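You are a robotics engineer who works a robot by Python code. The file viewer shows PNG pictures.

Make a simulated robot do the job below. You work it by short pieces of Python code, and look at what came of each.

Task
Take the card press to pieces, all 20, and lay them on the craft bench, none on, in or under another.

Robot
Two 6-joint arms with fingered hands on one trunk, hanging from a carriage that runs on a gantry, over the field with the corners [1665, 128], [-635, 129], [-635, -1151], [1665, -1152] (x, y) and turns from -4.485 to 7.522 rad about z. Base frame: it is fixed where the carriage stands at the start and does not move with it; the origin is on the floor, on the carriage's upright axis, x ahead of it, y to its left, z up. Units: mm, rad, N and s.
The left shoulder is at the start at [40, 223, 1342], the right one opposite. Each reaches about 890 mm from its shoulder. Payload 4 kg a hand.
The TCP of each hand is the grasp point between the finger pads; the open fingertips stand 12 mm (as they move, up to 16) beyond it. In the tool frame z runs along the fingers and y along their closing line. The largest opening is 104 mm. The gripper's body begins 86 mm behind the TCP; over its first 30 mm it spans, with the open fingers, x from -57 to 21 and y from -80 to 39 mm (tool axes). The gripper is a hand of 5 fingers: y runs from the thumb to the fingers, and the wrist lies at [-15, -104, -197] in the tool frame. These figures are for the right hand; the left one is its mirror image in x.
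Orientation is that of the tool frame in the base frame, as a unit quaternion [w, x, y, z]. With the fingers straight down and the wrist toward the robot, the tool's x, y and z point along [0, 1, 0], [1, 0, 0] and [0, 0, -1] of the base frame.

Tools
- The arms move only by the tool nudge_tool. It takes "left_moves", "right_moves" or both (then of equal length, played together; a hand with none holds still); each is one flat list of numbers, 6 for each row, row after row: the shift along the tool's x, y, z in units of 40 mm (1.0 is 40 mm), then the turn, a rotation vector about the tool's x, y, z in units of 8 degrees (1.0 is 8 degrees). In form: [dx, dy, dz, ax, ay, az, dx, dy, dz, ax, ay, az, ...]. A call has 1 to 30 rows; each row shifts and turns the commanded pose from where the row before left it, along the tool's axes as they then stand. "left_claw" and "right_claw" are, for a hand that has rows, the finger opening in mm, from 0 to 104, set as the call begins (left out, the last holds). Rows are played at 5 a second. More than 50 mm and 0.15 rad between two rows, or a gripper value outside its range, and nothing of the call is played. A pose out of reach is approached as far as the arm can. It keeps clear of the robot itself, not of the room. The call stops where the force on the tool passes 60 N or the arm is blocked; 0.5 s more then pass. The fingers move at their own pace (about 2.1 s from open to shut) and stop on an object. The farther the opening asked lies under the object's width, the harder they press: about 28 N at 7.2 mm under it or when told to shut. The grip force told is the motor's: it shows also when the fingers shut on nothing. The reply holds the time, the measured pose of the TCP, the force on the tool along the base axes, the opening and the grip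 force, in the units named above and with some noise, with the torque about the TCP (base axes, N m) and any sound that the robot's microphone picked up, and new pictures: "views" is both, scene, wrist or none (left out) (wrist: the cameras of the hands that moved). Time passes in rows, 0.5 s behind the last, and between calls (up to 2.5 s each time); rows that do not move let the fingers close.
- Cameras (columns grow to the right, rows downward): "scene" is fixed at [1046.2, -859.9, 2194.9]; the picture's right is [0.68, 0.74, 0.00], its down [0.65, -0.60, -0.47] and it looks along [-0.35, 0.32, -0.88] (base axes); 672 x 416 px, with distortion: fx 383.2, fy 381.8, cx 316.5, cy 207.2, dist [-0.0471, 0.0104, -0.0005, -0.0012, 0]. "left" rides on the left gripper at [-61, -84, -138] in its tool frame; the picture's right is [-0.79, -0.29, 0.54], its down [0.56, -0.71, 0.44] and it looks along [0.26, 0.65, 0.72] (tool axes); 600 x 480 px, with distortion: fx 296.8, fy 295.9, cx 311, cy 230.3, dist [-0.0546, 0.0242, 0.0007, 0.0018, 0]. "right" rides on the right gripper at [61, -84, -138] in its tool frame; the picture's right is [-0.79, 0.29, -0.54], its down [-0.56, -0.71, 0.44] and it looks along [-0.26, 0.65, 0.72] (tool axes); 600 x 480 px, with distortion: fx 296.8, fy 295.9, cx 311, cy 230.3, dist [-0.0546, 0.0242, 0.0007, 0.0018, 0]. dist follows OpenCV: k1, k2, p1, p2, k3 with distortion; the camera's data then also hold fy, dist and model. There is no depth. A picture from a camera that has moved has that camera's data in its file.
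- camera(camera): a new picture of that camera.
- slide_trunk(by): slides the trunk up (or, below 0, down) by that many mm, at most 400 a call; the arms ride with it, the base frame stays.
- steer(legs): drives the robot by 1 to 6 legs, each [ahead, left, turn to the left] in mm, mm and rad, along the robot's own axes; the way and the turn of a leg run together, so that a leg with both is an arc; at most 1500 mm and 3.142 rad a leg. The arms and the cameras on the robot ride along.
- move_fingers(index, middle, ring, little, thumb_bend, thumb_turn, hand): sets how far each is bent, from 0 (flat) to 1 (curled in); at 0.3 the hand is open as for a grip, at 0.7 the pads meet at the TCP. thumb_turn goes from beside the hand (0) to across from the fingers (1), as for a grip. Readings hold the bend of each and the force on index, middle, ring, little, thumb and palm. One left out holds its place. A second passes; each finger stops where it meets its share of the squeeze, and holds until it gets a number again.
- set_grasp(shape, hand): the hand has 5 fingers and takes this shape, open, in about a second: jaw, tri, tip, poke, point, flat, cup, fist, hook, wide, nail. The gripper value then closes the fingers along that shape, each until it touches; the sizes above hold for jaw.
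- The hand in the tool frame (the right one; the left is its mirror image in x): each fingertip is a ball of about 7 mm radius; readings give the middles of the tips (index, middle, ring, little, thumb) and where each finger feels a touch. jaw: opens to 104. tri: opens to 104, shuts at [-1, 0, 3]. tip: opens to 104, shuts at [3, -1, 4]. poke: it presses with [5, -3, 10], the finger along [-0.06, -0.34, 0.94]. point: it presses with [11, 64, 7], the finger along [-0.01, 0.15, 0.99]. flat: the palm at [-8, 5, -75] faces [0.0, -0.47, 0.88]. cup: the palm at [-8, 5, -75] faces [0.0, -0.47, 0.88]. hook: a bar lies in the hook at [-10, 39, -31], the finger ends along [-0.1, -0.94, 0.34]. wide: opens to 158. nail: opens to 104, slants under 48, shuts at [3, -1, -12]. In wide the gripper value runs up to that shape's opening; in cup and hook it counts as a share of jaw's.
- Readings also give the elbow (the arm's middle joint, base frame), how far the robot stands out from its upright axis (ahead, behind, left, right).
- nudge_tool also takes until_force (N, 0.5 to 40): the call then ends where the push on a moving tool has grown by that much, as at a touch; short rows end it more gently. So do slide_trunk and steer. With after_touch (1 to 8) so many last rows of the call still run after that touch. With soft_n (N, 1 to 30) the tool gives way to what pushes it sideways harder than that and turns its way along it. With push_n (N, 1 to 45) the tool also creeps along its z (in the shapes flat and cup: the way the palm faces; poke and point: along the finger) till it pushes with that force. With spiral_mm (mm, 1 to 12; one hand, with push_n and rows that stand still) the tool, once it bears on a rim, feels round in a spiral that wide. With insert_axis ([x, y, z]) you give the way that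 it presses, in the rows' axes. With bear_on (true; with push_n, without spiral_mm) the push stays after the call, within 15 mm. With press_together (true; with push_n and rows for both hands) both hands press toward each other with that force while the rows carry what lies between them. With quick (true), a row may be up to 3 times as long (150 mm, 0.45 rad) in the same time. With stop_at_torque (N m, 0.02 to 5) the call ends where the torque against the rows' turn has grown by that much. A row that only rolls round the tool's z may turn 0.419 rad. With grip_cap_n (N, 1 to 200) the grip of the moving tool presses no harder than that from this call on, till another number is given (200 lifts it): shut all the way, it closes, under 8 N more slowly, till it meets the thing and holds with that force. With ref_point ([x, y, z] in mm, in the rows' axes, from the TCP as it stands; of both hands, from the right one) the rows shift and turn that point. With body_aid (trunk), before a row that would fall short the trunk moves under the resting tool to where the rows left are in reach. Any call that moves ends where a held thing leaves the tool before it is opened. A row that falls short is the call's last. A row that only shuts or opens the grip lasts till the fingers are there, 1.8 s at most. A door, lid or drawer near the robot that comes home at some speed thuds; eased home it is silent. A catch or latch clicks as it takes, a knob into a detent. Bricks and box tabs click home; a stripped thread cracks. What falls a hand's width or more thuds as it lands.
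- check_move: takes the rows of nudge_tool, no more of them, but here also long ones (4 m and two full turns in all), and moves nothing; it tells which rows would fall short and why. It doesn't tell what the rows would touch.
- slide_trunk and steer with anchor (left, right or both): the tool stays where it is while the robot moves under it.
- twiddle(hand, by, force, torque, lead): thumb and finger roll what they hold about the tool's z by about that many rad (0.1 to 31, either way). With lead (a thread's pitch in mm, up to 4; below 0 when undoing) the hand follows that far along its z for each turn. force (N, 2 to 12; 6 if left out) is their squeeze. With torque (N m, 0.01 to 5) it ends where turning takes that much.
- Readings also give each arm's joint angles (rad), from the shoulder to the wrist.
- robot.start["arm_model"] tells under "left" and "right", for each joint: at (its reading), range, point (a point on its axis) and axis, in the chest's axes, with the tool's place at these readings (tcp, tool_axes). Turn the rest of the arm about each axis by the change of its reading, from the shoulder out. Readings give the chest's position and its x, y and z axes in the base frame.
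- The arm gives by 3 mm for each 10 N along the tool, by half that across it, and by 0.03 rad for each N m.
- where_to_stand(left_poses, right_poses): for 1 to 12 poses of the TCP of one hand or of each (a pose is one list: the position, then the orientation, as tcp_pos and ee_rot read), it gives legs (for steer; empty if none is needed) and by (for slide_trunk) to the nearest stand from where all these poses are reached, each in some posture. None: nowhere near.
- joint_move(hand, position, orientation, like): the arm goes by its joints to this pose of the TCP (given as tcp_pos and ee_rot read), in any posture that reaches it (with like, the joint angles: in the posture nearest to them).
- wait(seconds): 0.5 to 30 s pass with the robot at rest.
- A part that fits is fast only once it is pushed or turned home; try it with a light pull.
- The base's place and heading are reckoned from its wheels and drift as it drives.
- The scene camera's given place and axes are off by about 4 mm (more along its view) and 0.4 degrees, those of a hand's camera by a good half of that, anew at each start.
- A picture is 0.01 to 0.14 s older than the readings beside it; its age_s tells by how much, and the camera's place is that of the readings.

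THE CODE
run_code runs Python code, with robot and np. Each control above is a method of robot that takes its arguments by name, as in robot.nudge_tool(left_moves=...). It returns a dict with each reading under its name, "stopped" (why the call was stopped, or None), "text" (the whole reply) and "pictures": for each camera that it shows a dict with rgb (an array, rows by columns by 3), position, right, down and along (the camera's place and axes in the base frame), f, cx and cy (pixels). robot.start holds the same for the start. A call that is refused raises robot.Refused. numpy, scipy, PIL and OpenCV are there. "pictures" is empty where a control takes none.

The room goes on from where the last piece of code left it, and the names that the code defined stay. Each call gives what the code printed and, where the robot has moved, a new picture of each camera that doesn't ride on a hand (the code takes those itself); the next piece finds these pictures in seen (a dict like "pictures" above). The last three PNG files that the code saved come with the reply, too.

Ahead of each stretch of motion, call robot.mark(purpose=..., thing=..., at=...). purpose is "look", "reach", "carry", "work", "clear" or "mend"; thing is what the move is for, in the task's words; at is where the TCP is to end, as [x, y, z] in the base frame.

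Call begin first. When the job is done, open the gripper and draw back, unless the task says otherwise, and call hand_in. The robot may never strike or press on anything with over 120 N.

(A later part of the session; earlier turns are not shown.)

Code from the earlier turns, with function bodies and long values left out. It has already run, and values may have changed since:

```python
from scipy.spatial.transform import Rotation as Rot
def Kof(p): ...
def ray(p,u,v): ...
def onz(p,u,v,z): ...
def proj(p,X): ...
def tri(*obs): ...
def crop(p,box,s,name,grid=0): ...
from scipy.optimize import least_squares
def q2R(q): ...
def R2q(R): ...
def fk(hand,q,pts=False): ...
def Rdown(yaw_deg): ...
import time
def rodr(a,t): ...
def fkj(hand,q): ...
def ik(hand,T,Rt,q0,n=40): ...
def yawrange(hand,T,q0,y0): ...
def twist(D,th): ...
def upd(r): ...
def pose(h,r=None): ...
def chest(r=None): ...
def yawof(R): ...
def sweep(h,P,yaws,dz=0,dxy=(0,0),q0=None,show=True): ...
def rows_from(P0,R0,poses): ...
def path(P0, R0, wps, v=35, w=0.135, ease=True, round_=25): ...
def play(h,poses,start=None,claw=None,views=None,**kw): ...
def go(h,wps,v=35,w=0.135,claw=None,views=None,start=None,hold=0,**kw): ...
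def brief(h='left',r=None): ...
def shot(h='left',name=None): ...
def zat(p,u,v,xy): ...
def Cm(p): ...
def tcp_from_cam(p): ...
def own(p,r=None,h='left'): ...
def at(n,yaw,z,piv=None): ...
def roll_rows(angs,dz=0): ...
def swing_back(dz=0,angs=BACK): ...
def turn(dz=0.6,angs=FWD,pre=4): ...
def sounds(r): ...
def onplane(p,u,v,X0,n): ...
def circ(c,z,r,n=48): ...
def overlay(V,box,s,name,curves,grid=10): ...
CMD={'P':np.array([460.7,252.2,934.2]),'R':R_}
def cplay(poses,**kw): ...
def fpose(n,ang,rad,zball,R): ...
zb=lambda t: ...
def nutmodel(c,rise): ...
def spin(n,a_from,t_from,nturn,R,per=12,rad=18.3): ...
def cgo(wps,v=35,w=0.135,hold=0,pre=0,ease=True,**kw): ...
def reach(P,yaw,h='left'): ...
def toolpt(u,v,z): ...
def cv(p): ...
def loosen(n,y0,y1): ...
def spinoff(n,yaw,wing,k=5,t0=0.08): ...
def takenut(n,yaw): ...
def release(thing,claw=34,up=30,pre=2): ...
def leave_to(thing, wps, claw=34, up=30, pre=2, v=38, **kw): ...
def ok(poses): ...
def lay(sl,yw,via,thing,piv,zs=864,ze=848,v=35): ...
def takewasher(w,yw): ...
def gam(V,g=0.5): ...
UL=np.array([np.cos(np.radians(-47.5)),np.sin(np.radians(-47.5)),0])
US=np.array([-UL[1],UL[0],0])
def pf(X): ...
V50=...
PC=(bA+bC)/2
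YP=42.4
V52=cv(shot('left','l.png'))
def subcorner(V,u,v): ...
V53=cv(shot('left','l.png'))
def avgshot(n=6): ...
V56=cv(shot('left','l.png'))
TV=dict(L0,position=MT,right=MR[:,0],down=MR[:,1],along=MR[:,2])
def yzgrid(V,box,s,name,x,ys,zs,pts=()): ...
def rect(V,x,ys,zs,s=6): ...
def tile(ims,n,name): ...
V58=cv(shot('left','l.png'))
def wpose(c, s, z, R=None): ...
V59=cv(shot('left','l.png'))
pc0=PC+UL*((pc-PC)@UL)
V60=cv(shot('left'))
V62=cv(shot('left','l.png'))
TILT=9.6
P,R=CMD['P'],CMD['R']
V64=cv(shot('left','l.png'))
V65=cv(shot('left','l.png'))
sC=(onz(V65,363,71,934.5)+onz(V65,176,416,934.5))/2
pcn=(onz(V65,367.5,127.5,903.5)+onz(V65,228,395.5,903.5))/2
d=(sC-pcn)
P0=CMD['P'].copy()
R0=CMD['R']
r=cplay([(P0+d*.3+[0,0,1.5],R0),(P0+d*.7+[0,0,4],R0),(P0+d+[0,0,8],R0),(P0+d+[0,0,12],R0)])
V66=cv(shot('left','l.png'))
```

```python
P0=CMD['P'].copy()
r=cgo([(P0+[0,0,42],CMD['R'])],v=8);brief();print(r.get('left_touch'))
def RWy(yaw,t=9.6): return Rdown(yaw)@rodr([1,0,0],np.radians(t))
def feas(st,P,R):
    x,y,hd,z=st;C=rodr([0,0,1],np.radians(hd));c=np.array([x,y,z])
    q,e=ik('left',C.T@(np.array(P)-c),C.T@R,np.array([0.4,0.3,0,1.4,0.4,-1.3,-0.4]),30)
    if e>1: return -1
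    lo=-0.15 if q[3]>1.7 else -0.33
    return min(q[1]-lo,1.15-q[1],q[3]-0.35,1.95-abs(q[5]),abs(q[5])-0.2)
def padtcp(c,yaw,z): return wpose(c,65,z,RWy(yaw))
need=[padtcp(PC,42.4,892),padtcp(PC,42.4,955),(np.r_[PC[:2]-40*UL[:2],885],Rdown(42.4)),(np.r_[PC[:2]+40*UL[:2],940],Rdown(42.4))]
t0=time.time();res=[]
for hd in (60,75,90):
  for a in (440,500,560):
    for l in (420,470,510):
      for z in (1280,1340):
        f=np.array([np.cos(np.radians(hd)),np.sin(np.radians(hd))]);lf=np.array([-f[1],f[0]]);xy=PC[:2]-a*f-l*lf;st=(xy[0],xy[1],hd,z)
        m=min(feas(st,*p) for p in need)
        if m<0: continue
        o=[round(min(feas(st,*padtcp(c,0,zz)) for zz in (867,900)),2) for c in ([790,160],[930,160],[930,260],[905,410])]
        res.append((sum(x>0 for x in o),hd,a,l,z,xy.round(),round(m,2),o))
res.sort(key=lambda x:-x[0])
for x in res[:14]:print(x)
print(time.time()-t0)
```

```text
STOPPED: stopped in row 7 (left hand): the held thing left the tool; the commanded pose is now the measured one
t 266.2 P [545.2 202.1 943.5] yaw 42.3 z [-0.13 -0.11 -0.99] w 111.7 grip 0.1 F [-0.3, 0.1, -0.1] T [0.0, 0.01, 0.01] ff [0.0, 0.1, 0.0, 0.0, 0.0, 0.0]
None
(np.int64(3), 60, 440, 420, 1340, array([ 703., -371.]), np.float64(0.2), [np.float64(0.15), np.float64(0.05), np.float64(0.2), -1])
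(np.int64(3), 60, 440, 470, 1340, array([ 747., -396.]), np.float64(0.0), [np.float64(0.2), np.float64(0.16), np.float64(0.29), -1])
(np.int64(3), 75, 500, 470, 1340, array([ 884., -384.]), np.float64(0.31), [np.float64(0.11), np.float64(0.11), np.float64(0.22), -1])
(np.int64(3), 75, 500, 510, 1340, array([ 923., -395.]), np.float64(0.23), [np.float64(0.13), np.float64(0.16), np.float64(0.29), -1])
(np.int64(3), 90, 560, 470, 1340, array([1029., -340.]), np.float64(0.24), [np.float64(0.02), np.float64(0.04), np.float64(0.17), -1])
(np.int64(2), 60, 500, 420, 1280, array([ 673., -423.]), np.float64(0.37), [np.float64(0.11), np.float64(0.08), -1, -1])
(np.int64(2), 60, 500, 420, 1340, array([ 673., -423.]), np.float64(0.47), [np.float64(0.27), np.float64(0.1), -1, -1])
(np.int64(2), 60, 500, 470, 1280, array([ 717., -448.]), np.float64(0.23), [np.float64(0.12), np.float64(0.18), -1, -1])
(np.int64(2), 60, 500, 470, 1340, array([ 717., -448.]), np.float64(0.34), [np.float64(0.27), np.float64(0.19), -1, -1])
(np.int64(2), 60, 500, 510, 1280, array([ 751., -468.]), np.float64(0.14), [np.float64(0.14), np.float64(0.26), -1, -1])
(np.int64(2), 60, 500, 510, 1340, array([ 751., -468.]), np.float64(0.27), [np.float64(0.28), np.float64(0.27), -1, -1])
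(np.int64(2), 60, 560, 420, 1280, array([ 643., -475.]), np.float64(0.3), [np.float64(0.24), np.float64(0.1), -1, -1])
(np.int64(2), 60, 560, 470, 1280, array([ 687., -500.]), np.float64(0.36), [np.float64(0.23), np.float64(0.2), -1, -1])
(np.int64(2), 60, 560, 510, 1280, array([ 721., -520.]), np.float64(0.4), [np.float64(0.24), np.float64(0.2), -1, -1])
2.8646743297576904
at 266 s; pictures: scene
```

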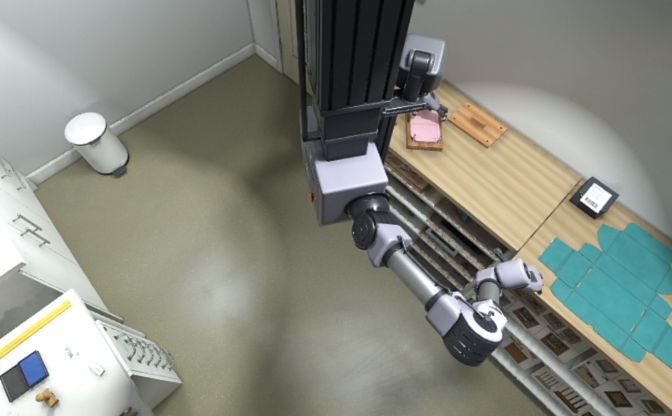

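```python
print(r['text'][:900])
V67=cv(shot('left','l.png'));crop(V67,(400,180,600,380),5,'a.png',10);crop(V67,(180,320,400,450),5,'b.png',10)
```

```text
time_s: 266.2
left_tcp_pos: [545.2, 202.1, 943.5]
left_ee_rot: [-0.035, 0.403, 0.911, -0.077]
left_ft_force: [-0.3, 0.1, -0.1]
left_wrist_torque: [0.0, 0.01, 0.01]
left_width: 111.7
left_finger_force: 0.1
left_shape: fingers
left_bend: [0.12, 0.14, 0.92, 0.92, 0.52, 0.99]
left_finger forces: [0.0, 0.1, 0.0, 0.0, 0.0, 0.0]
left_fingertips: [[-13.8, 84.1, -15.4], [10.1, 84.8, -15.0], [24.6, -16.0, -48.4], [40.0, -17.1, -52.8], [-0.5, -40.8, 3.7]]
left_joint angles: [0.216, 0.576, 0.0, 2.03, 0.7, -1.682, -0.01]
left_elbow: [341.8, -75.8, 1004.0]
right_tcp_pos: [1210.5, -167.4, 1023.6]
right_ee_rot: [0.0, 0.259, 0.966, 0.0]
right_ft_force: [-0.1, -0.8, -0.6]
right_wrist_torque: [-0.01, -0.02, 0.01]
right_width: 103.5
right_finger_force: 0.1
right_shape: jaw
right_bend: [0.3, 0.3, 0.3, 0.3, 0.3, 0.98]
right_finger forces: [0.1, 0.0, 0.1, 0.0, 0.1, 0.0]
right_fingertips: [[11.2, 57.8, 2.5], [-
at 266 s; pictures: l.png, a.png, b.png
```

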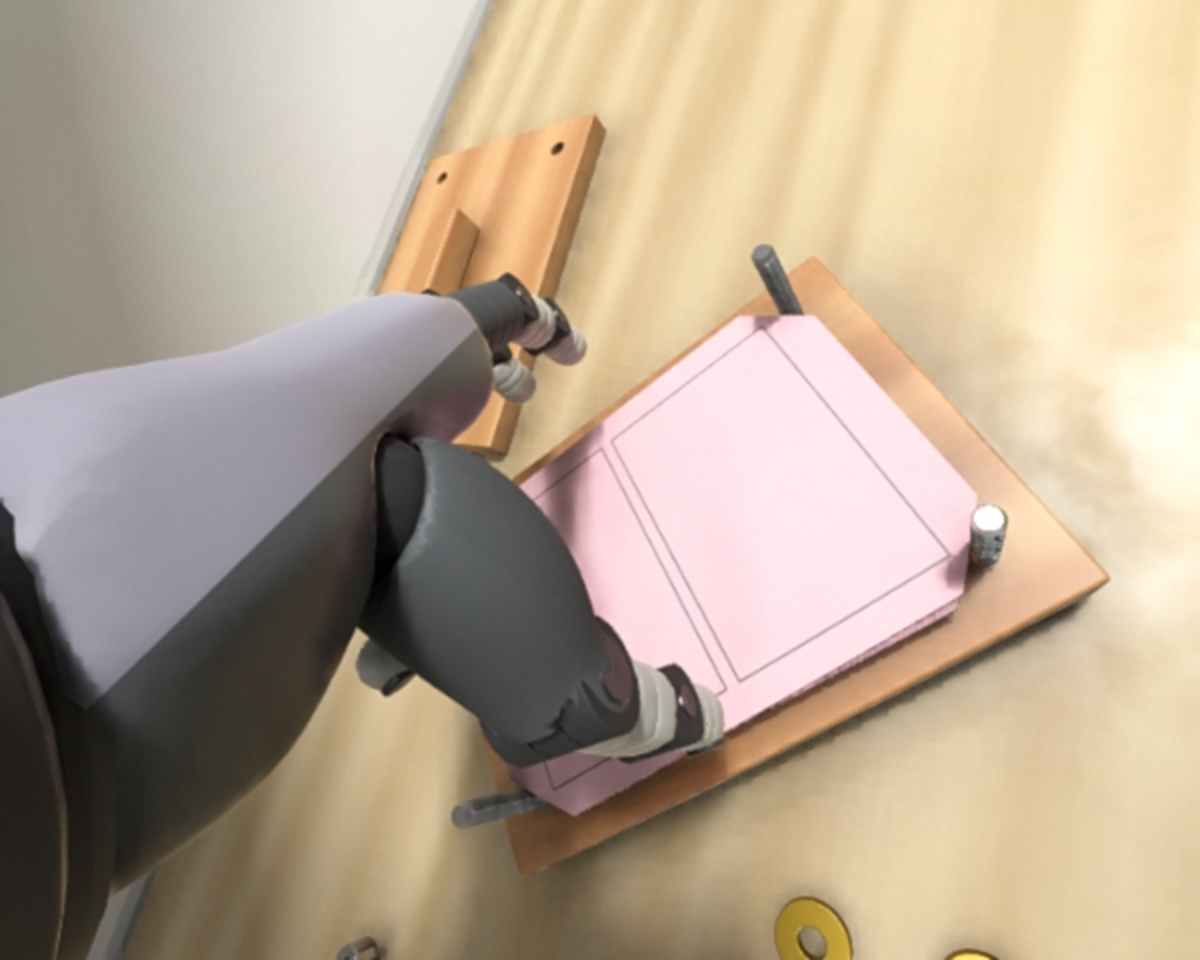

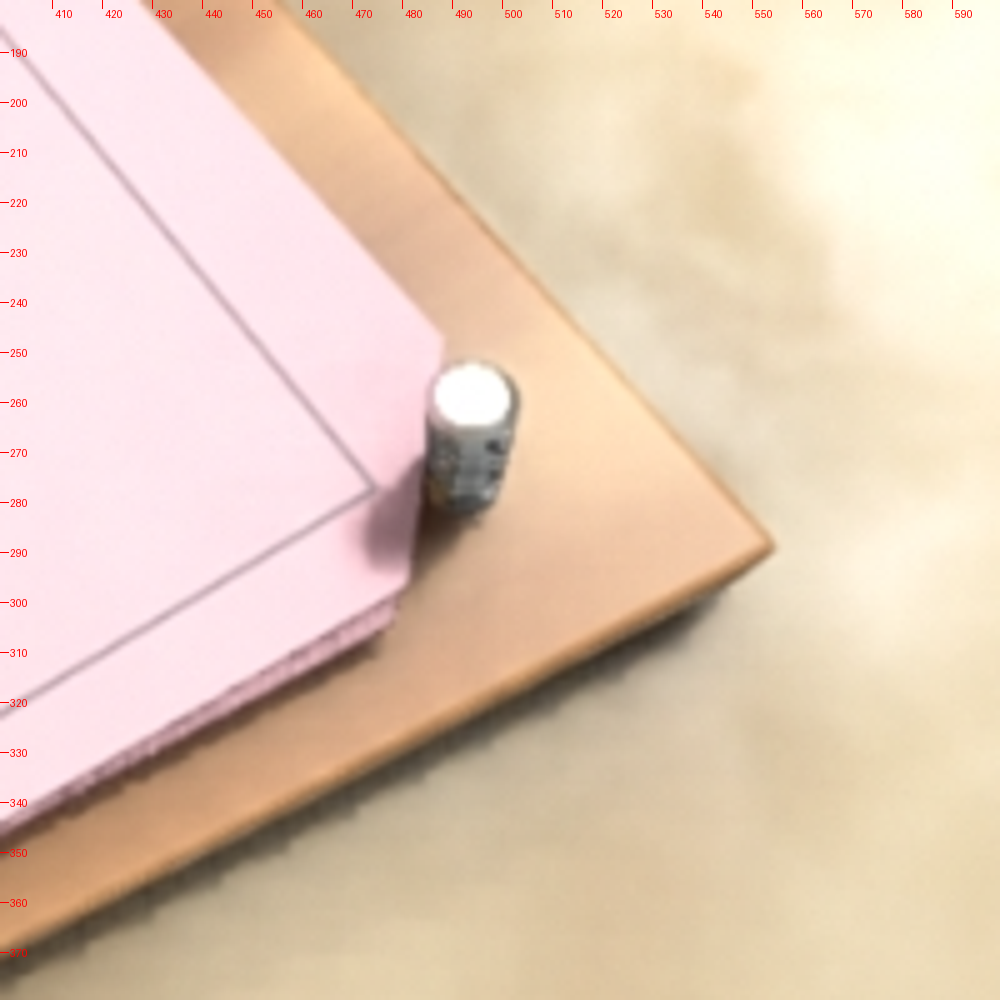

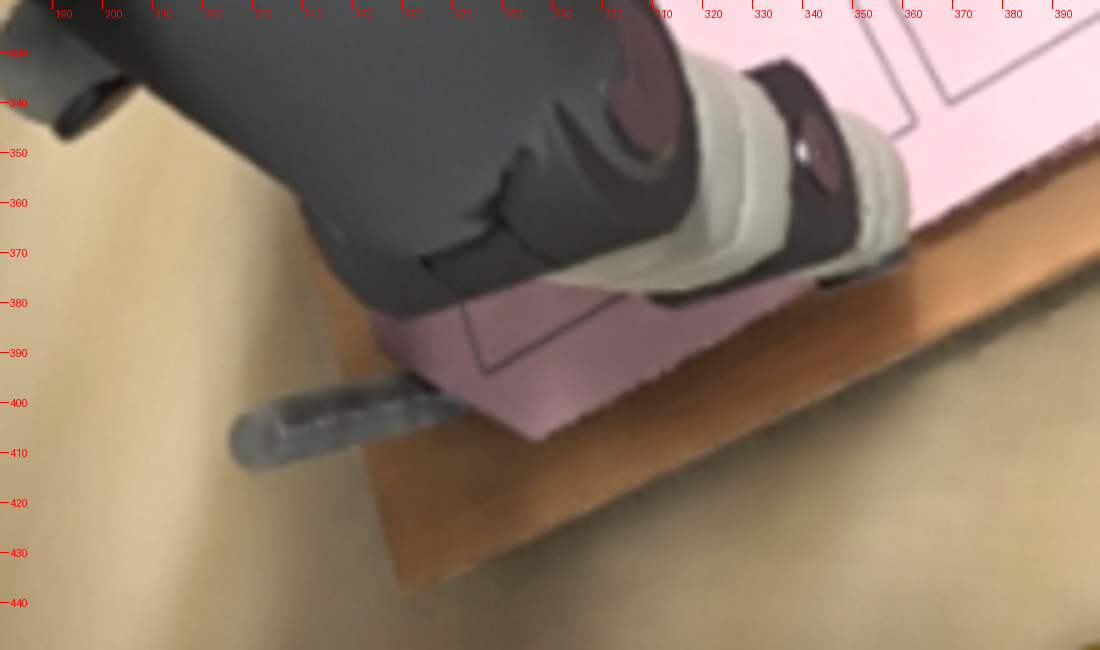

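```python
from scipy.ndimage import map_coordinates,gaussian_filter
FX0,FX1,FY=2.75,75.5,51.0
LINES=[((sx*FX0,-FY),(sx*FX0,FY)) for sx in(1,-1)]+[((sx*FX1,-FY),(sx*FX1,FY)) for sx in(1,-1)]+[((sx*FX0,sy*FY),(sx*FX1,sy*FY)) for sx in(1,-1) for sy in(1,-1)]
def padpts(par,xy,z):
    dx,dy,th=par[:3];s=par[3] if len(par)>3 else 1.;c,s_=np.cos(th),np.sin(th);xy=np.asarray(xy,float)*s
    a=dx+c*xy[:,0]-s_*xy[:,1];b=dy+s_*xy[:,0]+c*xy[:,1]
    return PC+np.outer(a,UL)+np.outer(b,US)+[0,0,z]
def fitpad(V,z,par=(0,0,0,1),name=None,wins=(9,3,2)):
    g=V['rgb'].astype(float);gr=gaussian_filter(g[...,1],0.6);par=np.array(par,float)
    XY=[];D=[]
    for a,b in LINES:
        a=np.array(a);b=np.array(b)
        for t in np.linspace(.06,.94,16): XY.append(a+(b-a)*t);D.append((b-a)/np.linalg.norm(b-a))
    XY=np.array(XY);D=np.array(D);centre=np.abs(XY[:,0])<FX0+.01
    for win in wins:
        U=proj(V,padpts(par,XY,z));T=proj(V,padpts(par,XY+D,z))-U;T/=np.linalg.norm(T,axis=1)[:,None];N=np.stack([-T[:,1],T[:,0]],1)
        ts=np.arange(-win,win+.01,.2);obs=[];use=[]
        for i in range(len(XY)):
            if win>4 and centre[i]: obs.append(U[i]);use.append(False);continue
            def samp(off,im=gr): p=U[i]+np.outer(ts+off,N[i]);return np.mean([map_coordinates(im,[p[:,1]+k*T[i,1],p[:,0]+k*T[i,0]],order=1,mode='nearest') for k in(-1,0,1)],0)
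            c0,a0,b0=samp(0),samp(-2.2),samp(2.2);sc=(np.minimum(a0,b0)-c0)/np.maximum(a0,1)
            j=np.argmax(sc);sm=((a0+b0)/2-c0);lo,hi=max(j-4,0),min(j+5,len(ts));j2=lo+np.argmax(sm[lo:hi])
            pink=min(samp(2.2,g[...,0])[j]-b0[j],samp(-2.2,g[...,0])[j]-a0[j])>4 or min(a0[j],b0[j])>215
            obs.append(U[i]+ts[j2]*N[i]);use.append(sc[j]>.035 and pink and 3<U[i,0]<596 and 3<U[i,1]<476)
        obs=np.array(obs);use=np.array(use)
        f=lambda p:(np.sum((proj(V,padpts(p,XY,z))-obs)*N,1))[use]
        s=least_squares(f,par,loss='cauchy',f_scale=.4 if win<4 else 1.);par=s.x
    if name: overlay(V,(180,90,600,460),2.8,name,[(padpts(par,[a,b],z),'red') for a,b in LINES],20)
    return np.array([par[0],par[1],np.degrees(par[2]),par[3]]),int(use.sum()),round(float(np.median(np.abs(s.fun))),2)
for nm,V in (('V50',V50),('V52',V52),('V53',V53),('V56',V56),('V58',V58),('V60',V60),('V62',V62),('V64',V64),('V65',V65),('V67',V67)):
    p,n,e=fitpad(V,902.5,name='a.png' if nm=='V67' else None);print(nm,p[:3],round(p[3],4),n,e)
```

```text
V50 [-0.66  1.18 -0.1 ] 1.0078 123 0.22
V52 [-1.99  0.79  0.12] 1.0145 97 0.2
V53 [ 0.57  4.73 -0.26] 1.0121 97 0.2
V56 [-1.    5.19 -0.18] 1.0128 95 0.18
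V58 [-1.31  4.8  -0.27] 1.0096 94 0.18
V60 [-0.31 -1.84 -0.24] 1.0068 92 0.18
V62 [0.55 3.79 0.19] 1.0078 89 0.21
V64 [-1.25 -2.67 -0.6 ] 1.0067 91 0.18
V65 [-2.17 -0.88 -1.45] 1.0051 89 0.21
V67 [ 2.05 -2.2   1.41] 1.0153 91 0.26
at 266 s; pictures: a.png
```

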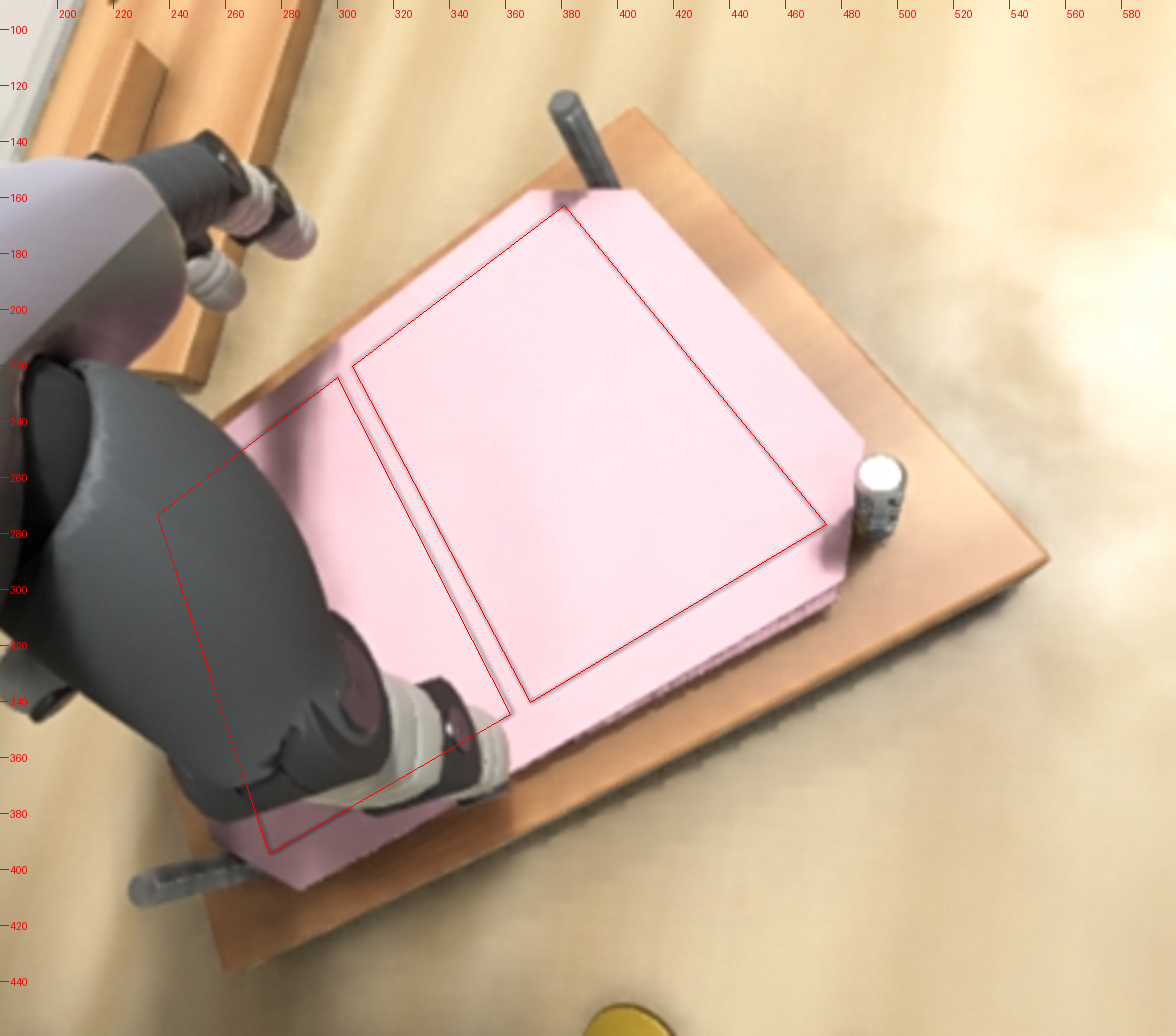

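```python
SC0=1.0067
def padz(V,z,par=(0,0,0,1.0067),**kw):
    p,n,e=fitpad(V,z,par,**kw);h=V['position'][2]-z
    z2=V['position'][2]-h*SC0/p[3]
    p2,n,e=fitpad(V,z2,(p[0],p[1],np.radians(p[2]),SC0),wins=(3,2))
    return p2[:3],z2,n,e
print(padz(V67,902.5),padz(V64,902.5),padz(V59,902.5))
robot.mark(purpose='mend',thing='pad',at=[float(x) for x in wpose(pc0,65,900)[0]])
r=upd(robot.move_fingers(thumb_bend=0.33,hand='left'))
TILT=8.66;RW=RWy(YP,TILT);pc0=PC+UL*0.0
dz0=1.2
r=cgo([wpose(pc0,75,915),wpose(pc0,75,899.3+dz0),wpose(pc0,65,899.3+dz0)],v=9,grip_cap_n=5);brief();print(r['left_fingertips'],r.get('left_touch'))
V68=cv(shot('left','l.png'));print(padz(V68,902.5))
```

```text
(array([ 2.56, -2.88,  1.42]), np.float64(904.1265394666212), 91, 0.27) (array([-1.28, -2.65, -0.61]), np.float64(902.4539625488806), 91, 0.17) (array([-0.49,  4.84, -0.23]), np.float64(904.0062815046042), 93, 0.3)
t 269.5 P [542.5 208.6 896.7] yaw 42.3 z [-0.11 -0.1  -0.99] w 127.2 grip 0.5 F [0.9, 1.1, 0.4] T [0.0, -0.04, -0.02] ff [0.8, 0.5, 0.0, 0.1, 0.0, 0.0]
[[-13.5, 85.2, -17.2], [9.7, 85.5, -16.1], [24.6, -16.0, -48.4], [40.0, -17.1, -52.8], [-3.0, -55.7, 3.8]] [[-15.1, 77.5, -17.3], [10.2, 81.8, -10.0], None, None, None]
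(array([ 2.18, -3.97,  2.09]), np.float64(903.4268500908763), 95, 0.16)
at 270 s; pictures: scene, l.png
```

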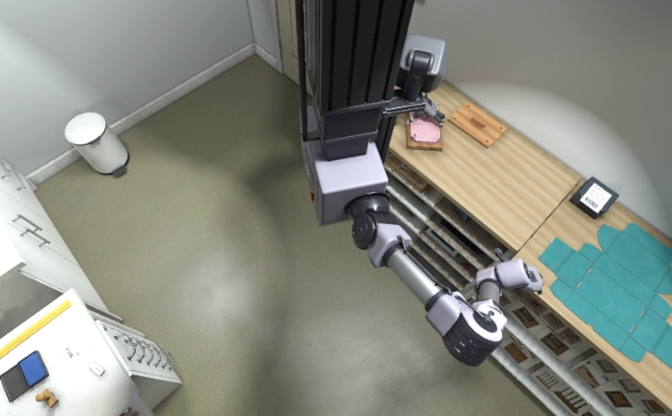

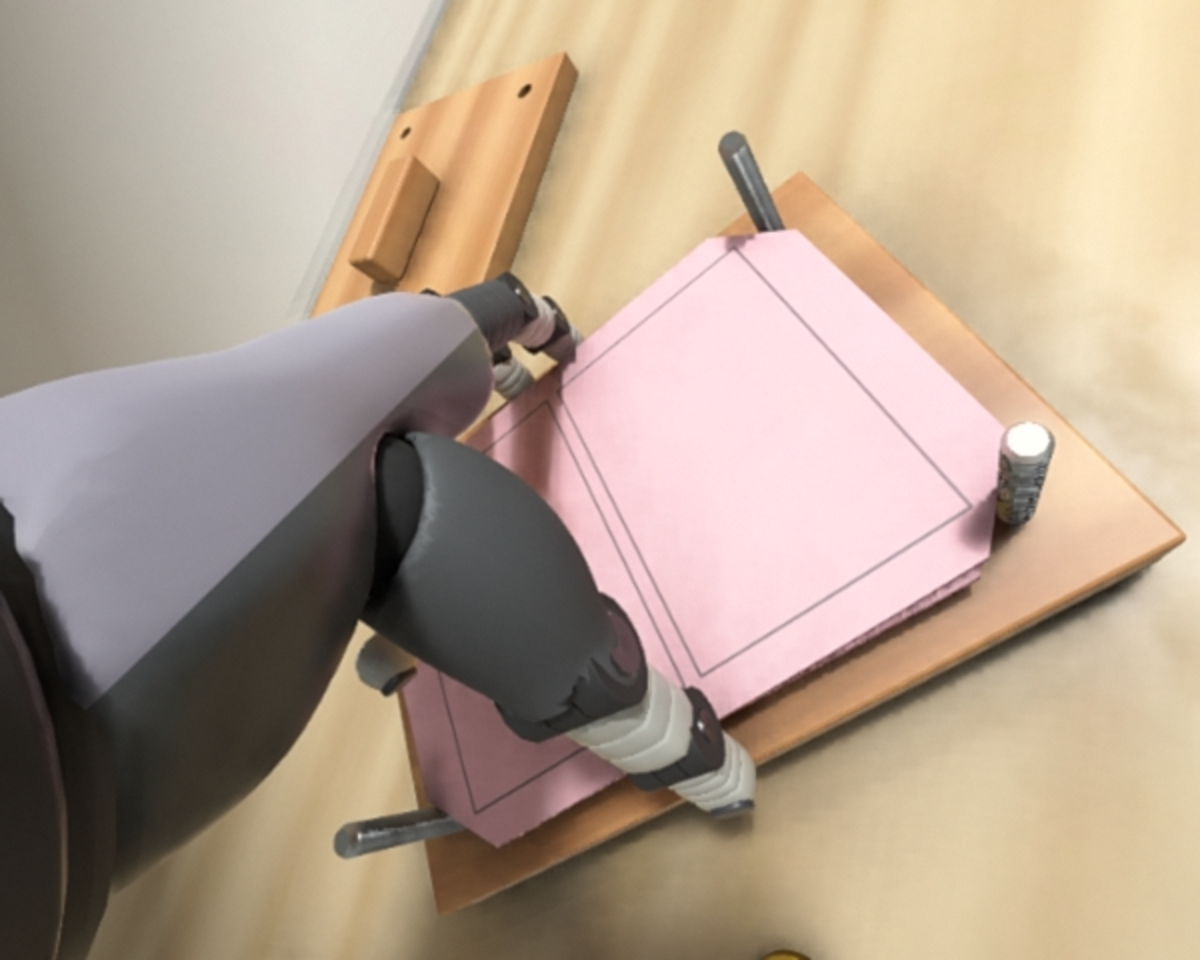

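```python
r=upd(robot.move_fingers(thumb_bend=0.58,hand='left'));brief();print(r['left_fingertips'],r.get('left_touch'),r['left_bend'])
for i in range(3):
    if r['left_finger forces'][4]>3.3: break
    r=upd(robot.wait(seconds=0.5));brief();print(r['left_fingertips'],r.get('left_touch'),r['left_bend'],r['left_mean force'])
def contacts(r):
    R=CMD['R'];out=[]
    for i,nm in ((0,'idx'),(1,'mid'),(4,'thb')):
        t=r.get('left_touch',[None]*5)[i]
        if t is not None: out.append((nm,round(float((R@(np.array(t)-np.array(r['left_fingertips'][i])))[2]),1),r['left_finger forces'][i]))
    return out
print(contacts(r))
V69=cv(shot('left','l.png'));print(padz(V69,903.4,(2,-2,0.03,SC0)))
```

```text
t 270.8 P [540.9 208.7 897.5] yaw 42.5 z [-0.11 -0.1  -0.99] w 122.4 grip 2.7 F [0.5, 0.0, 0.3] T [-0.03, 0.04, 0.0] ff [2.5, 0.7, 0.1, 0.0, 3.5, 0.0]
[[-14.4, 86.3, -18.6], [9.7, 85.5, -16.1], [24.6, -16.0, -48.4], [40.0, -17.1, -52.8], [0.9, -49.2, 4.5]] [[-13.4, 80.2, -18.6], [9.6, 80.4, -13.3], None, None, [1.7, -42.6, 1.5]] [0.11, 0.14, 0.92, 0.92, 0.35, 0.99]
[('idx', 0.9, 2.5), ('mid', -2.0, 0.7), ('thb', 2.0, 3.5)]
(array([ 2.54, -1.95,  1.95]), np.float64(903.3564146609149), 95, 0.21)
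at 271 s; pictures: scene, l.png
```

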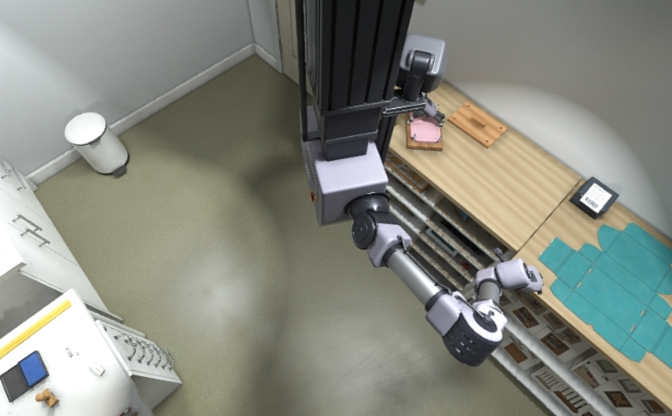

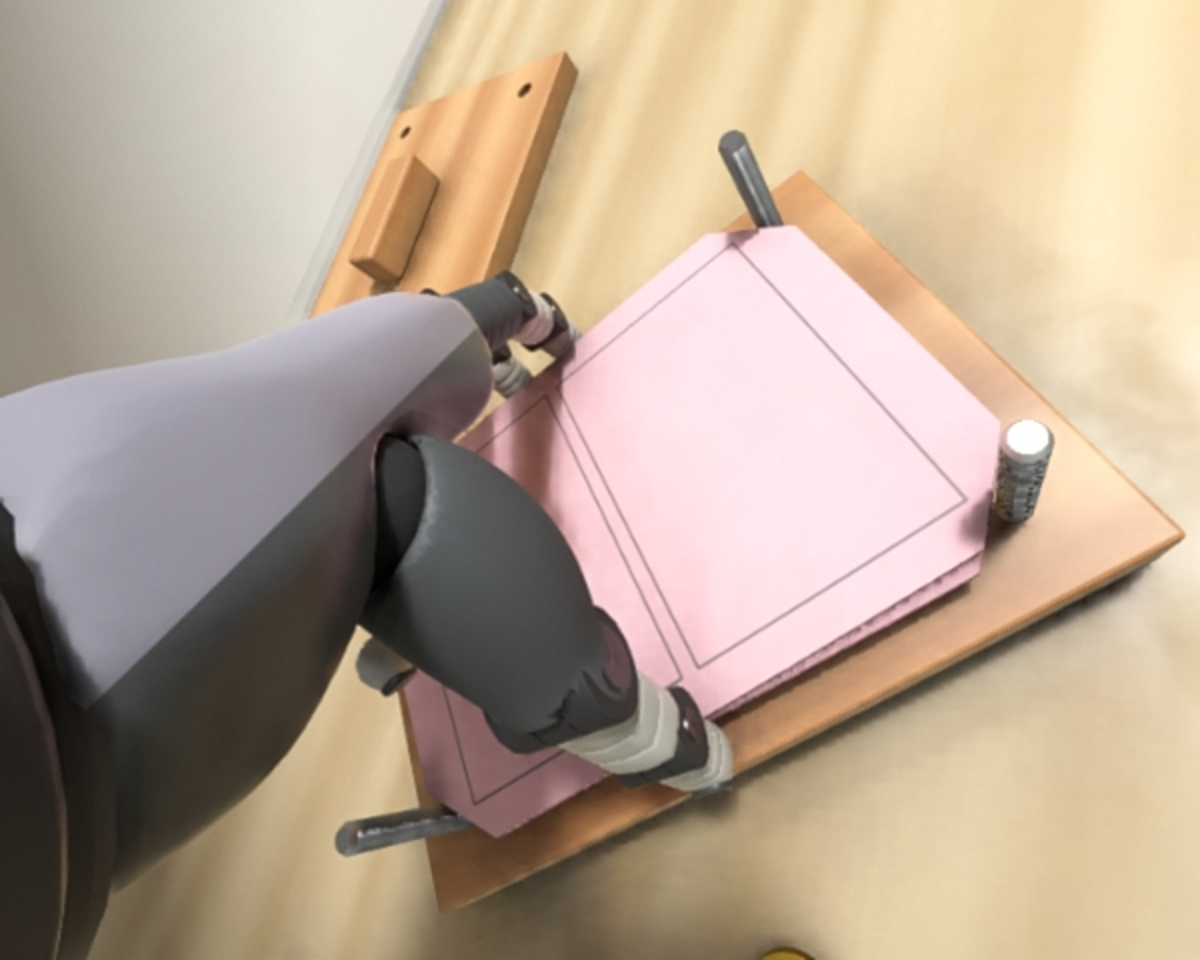

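```python
def rigid(P,R,c,d=(0,0,0),rot=None):
    # move the hand rigidly: turn by rot about the point c, then shift by d
    Q=np.eye(3) if rot is None else rot;c=np.array(c,float)
    return c+Q@(P-c)+np.array(d,float),Q@R
robot.mark(purpose='carry',thing='pad',at=[930,160,866])
padc=PC+2.54*UL-1.95*US+[0,0,903];d=-1.5*UL+2.4*US;P0,R0=CMD['P'].copy(),CMD['R']
ps=[rigid(P0,R0,padc,d*f+[0,0,z],rodr([0,0,1],np.radians(-2.1*f))) for f,z in((.3,1.2),(.7,3),(1,5),(1,6.5))]
r=cplay(ps);brief();print(contacts(r))
r=cplay([ps[-1]]*2,grip_cap_n=7);brief();print(contacts(r),r['left_fingertips'],r['left_bend'])
V70=cv(shot('left','l.png'));print(padz(V70,909.9,(1,0.5,0.0,SC0)));crop(V70,(400,180,600,380),5,'a.png',10)
```

```text
t 271.9 P [540.9 211.8 903.1] yaw 40.4 z [-0.11 -0.09 -0.99] w 122.1 grip 3.1 F [0.8, -0.1, -0.2] T [0.01, -0.04, -0.02] ff [3.0, 0.5, 0.0, 0.0, 3.4, 0.0]
[('idx', -0.2, 3.0), ('mid', 0.6, 0.5), ('thb', 1.3, 3.4)]
t 272.7 P [540.9 211.7 903. ] yaw 40.4 z [-0.11 -0.09 -0.99] w 122.1 grip 3.2 F [1.0, 0.5, 0.2] T [0.02, 0.01, -0.03] ff [3.1, 0.5, 0.0, 0.0, 3.5, 0.0]
[('idx', 0.6, 3.1), ('mid', -0.3, 0.5), ('thb', 0.4, 3.5)] [[-14.4, 86.3, -18.6], [9.7, 85.5, -16.1], [24.6, -16.0, -48.4], [40.0, -17.1, -52.8], [0.7, -48.9, 3.4]] [0.11, 0.14, 0.92, 0.92, 0.34, 0.99]
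(array([ 0.88,  0.11, -0.12]), np.float64(911.0354913669248), 87, 0.15)
at 273 s; pictures: scene, l.png, a.png
```

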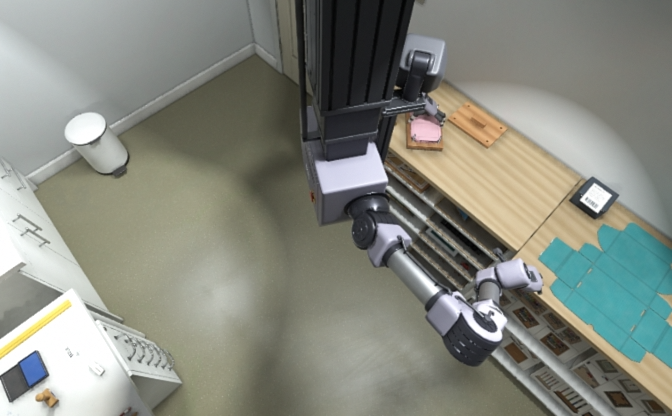

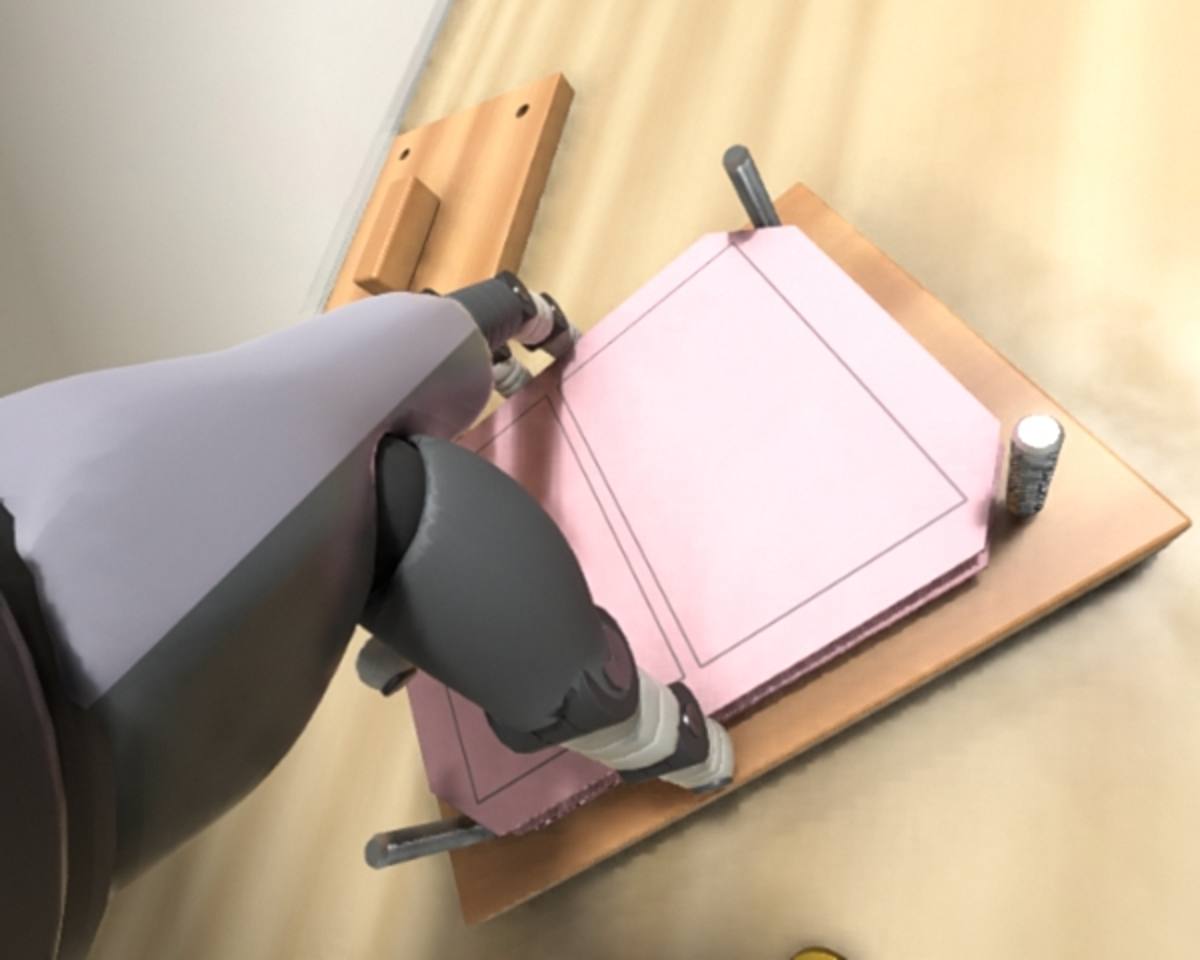

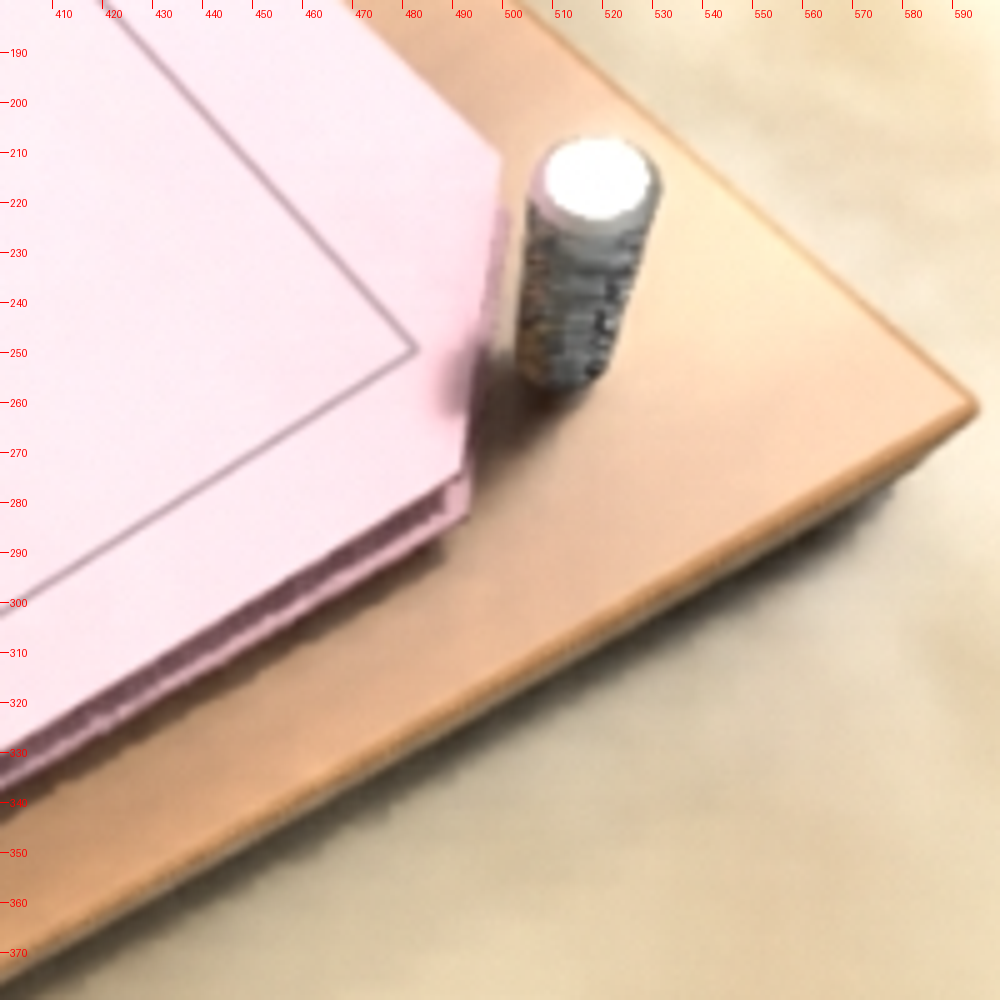

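```python
def liftout(zpad,ztop=958,ang=10):
    P0,R0=CMD['P'].copy(),CMD['R'];hinge=PC+61.5*US+[0,0,zpad];H=ztop-zpad
    def st(a,dy,dz): return rigid(P0,R0,hinge,US*dy+[0,0,dz],rodr(UL,np.radians(-a)))
    z1=max(938-zpad-115*np.sin(np.radians(ang)),3)
    wps=[st(ang,0,z1),st(ang,-3,z1+8),st(ang*.6,-4,938-zpad+2),st(0,-4,H)]
    return wps
wps=liftout(911)
P,R=wps[0];print([pf(P+R@np.array(t)) for t in np.array(r['left_fingertips'])[[0,4]]])
if ok(path(CMD['P'],CMD['R'],wps,v=7,w=0.04)):
    r=cgo(wps,v=7,w=0.04);brief();print(contacts(r))
    V71=cv(shot('left','l.png'))
```

```text
[array([ 13.5 ,  67.49, 915.13]), array([ -6.85, -66.97, 937.42])]
every row is in reach
t 275.3 P [539.5 210.2 951.1] yaw 40.4 z [-0.12 -0.09 -0.99] w 122.2 grip 3.4 F [-0.1, -1.3, 0.0] T [0.02, -0.04, 0.0] ff [2.8, 0.6, 0.1, 0.0, 3.4, 0.1]
[('idx', 0.7, 2.8), ('mid', 0.1, 0.6), ('thb', -0.6, 3.4)]
at 275 s; pictures: scene, l.png
```

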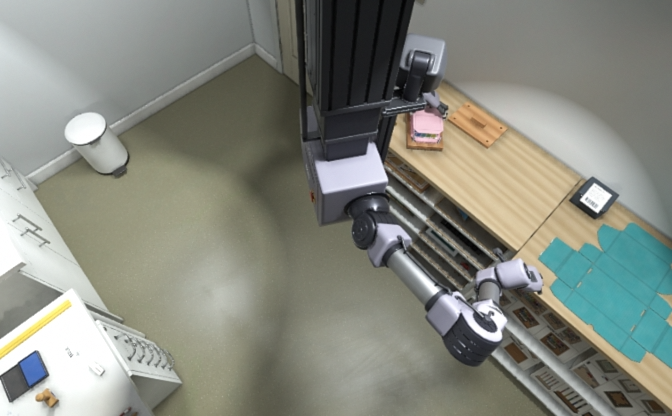

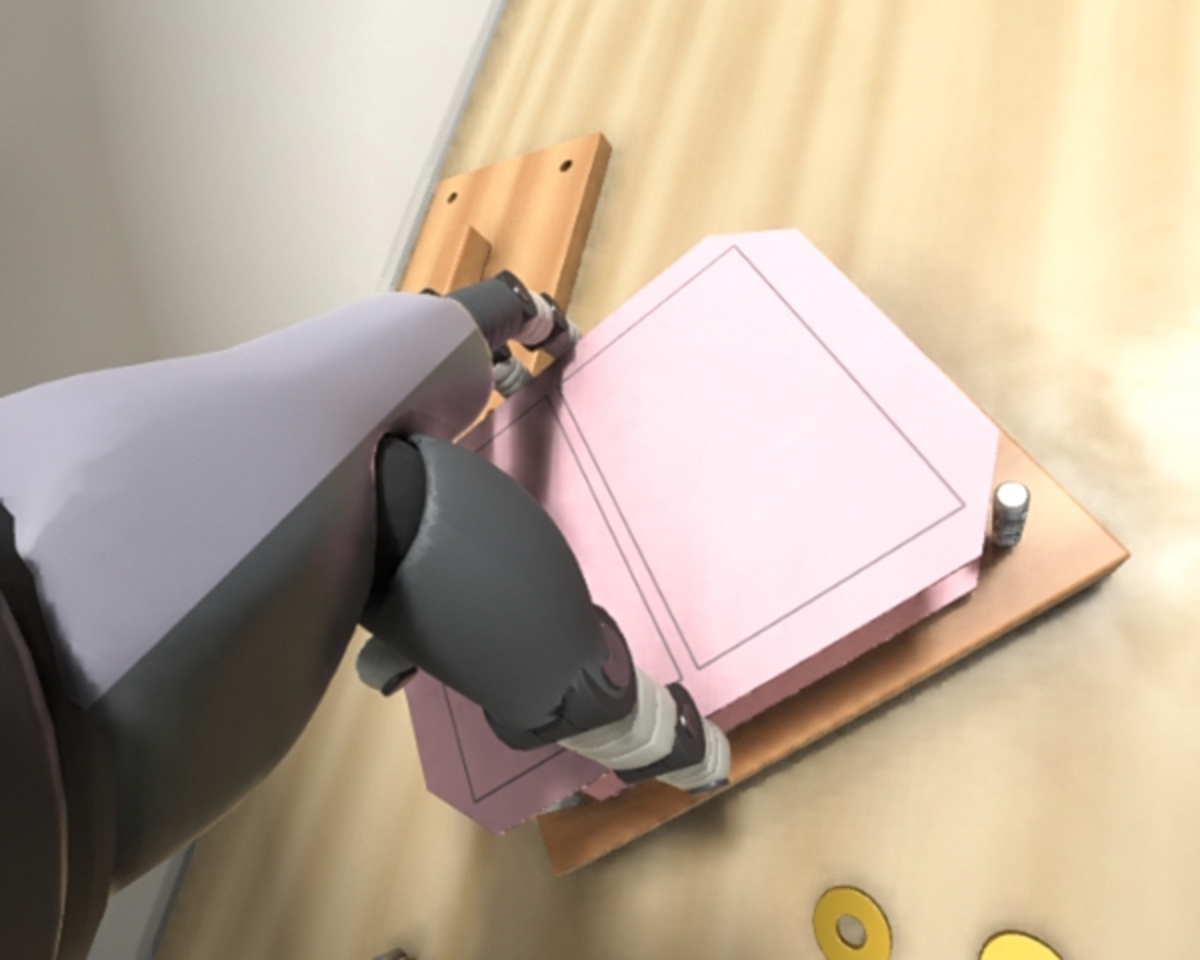

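```python
def padobs(V,Rp,tp,win=3):
    gr=gaussian_filter(V['rgb'][...,1].astype(float),0.6);XY=[];D=[]
    for a,b in LINES:
        a=np.array(a);b=np.array(b)
        for t in np.linspace(.06,.94,16): XY.append(np.r_[(a+(b-a)*t)*SC0,0]);D.append(np.r_[(b-a)/np.linalg.norm(b-a),0])
    XY=np.array(XY);D=np.array(D);T0=dict(TV)
    U=proj(T0,XY@Rp.T+tp);T=proj(T0,(XY+D)@Rp.T+tp)-U;T/=np.linalg.norm(T,axis=1)[:,None];N=np.stack([-T[:,1],T[:,0]],1)
    ts=np.arange(-win,win+.01,.1);obs=[];use=[];red=V['rgb'][...,0].astype(float)
    for i in range(len(XY)):
        def samp(off,im=gr): p=U[i]+np.outer(ts+off,N[i]);return np.mean([map_coordinates(im,[p[:,1]+k*T[i,1],p[:,0]+k*T[i,0]],order=1,mode='nearest') for k in(-1,0,1)],0)
        c0,a0,b0=samp(0),samp(-2.2),samp(2.2);sc=(np.minimum(a0,b0)-c0)/np.maximum(a0,1);j=np.argmax((a0+b0)/2-c0)
        pink=min(samp(2.2,red)[j]-b0[j],samp(-2.2,red)[j]-a0[j])>4 or min(a0[j],b0[j])>215
        obs.append(U[i]+ts[j]*N[i]);use.append(sc[j]>.035 and pink)
    return XY,np.array(obs),N,np.array(use)
def pad_in_hand(V,init):
    Rp,tp=init
    for win in (5,2.5):
        XY,obs,N,use=padobs(V,Rp,tp,win)
        f=lambda p:np.sum((proj(TV,XY@(Rot.from_rotvec(p[:3]).as_matrix()@Rp).T+tp+p[3:])-obs)*N,1)[use]
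        s=least_squares(f,np.zeros(6),loss='cauchy',f_scale=.4);Rp=Rot.from_rotvec(s.x[:3]).as_matrix()@Rp;tp=tp+s.x[3:]
    return Rp,tp
def init_from(V,p,z):
    Rw=np.stack([UL,US,[0,0,1]],1)@rodr([0,0,1],np.radians(p[2]));tw=PC+p[0]*UL+p[1]*US+[0,0,z]
    return V['R'].T@Rw,V['R'].T@(tw-V['tcp'])
ini=init_from(V69,[2.54,-1.95,1.95],903.4)
for nm,V in (('V69',V69),('V70',V70),('V71',V71)):
    Rp,tp=pad_in_hand(V,ini);ini=(Rp,tp)
    print(nm,[ (Rp@np.array(x)+tp).round(2) for x in ([0,-61.5,0],[0,61.5,0],[90,0,0],[-90,0,0])])
s=robot.camera(camera='scene')['pictures']['scene'];crop(s,(395,95,460,160),14,'a.png',10)
```

```text
V69 [array([ -6.79, -41.32,   1.28]), array([ -2.32,  79.85, -19.39]), array([-94.49,  22.55,  -9.26]), array([85.39, 15.98, -8.85])]
V70 [array([ -7.  , -40.91,   2.59]), array([ -2.44,  80.05, -19.29]), array([-94.66,  22.92,  -8.55]), array([85.22, 16.22, -8.15])]
V71 [array([ -6.01, -40.85,   3.07]), array([ -2.48,  80.07, -19.18]), array([-94.2 ,  22.35,  -7.44]), array([85.71, 16.87, -8.67])]
at 275 s; pictures: a.png
```

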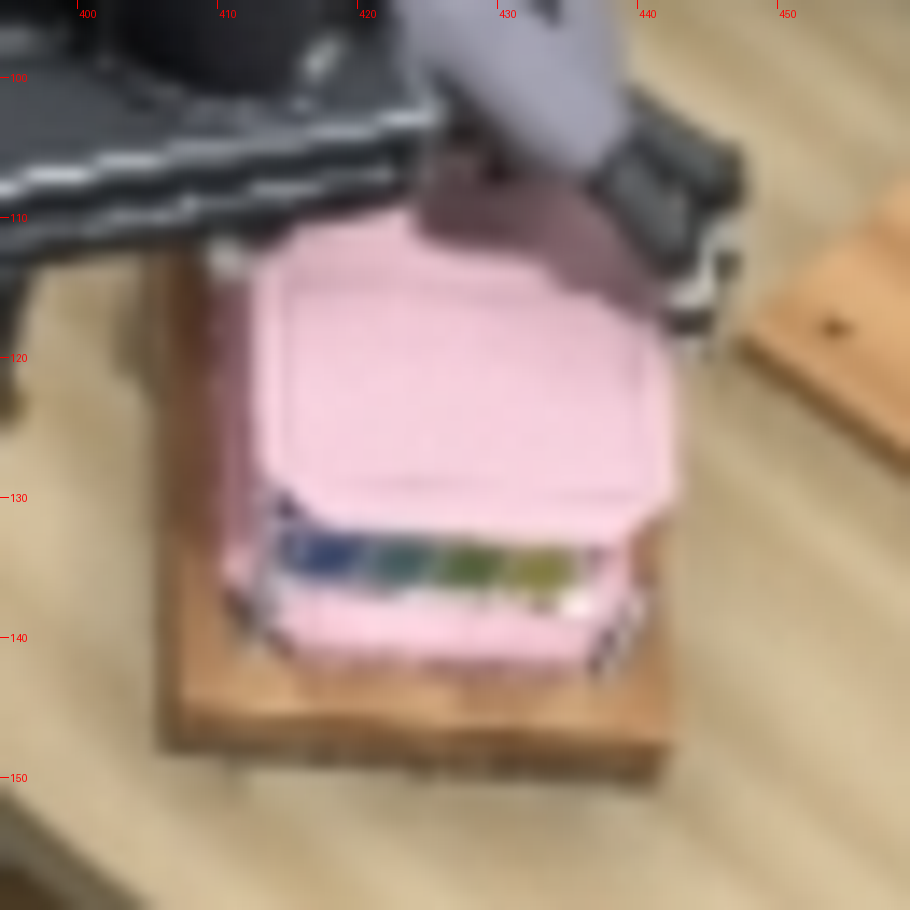

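```python
Rp,tp=ini
def padpose(c,yawpad,z):
    # hand pose that puts the held pad level, its centre at c, its short axis along yawpad, its top at z
    a=np.radians(yawpad);us=np.array([np.cos(a),np.sin(a),0]);ul=np.array([us[1],-us[0],0])
    R=np.stack([ul,us,[0,0,1]],1)@Rp.T
    return np.array([c[0],c[1],z])-R@tp,R
P,R=padpose(PC,42.5,958);print(P,CMD['P'],np.degrees(Rot.from_matrix(R.T@CMD['R']).magnitude()))
for c in ([880,160],[865,160],[850,160]):
    wps=[padpose([690,200],25,956),padpose([c[0]-55,165],6,915),padpose(c,0,880)]
    ps=path(CMD['P'],CMD['R'],wps+[padpose(c,0,868)],v=42);print(c,len(ps),end=' ');ok(ps)
```

```text
[541.06 209.85 953.57] [539.2  207.47 950.79] 1.9553577815152239
[880, 160] 10 every row is in reach
[865, 160] 10 every row is in reach
[850, 160] 9 every row is in reach
at 275 s; pictures: scene
```

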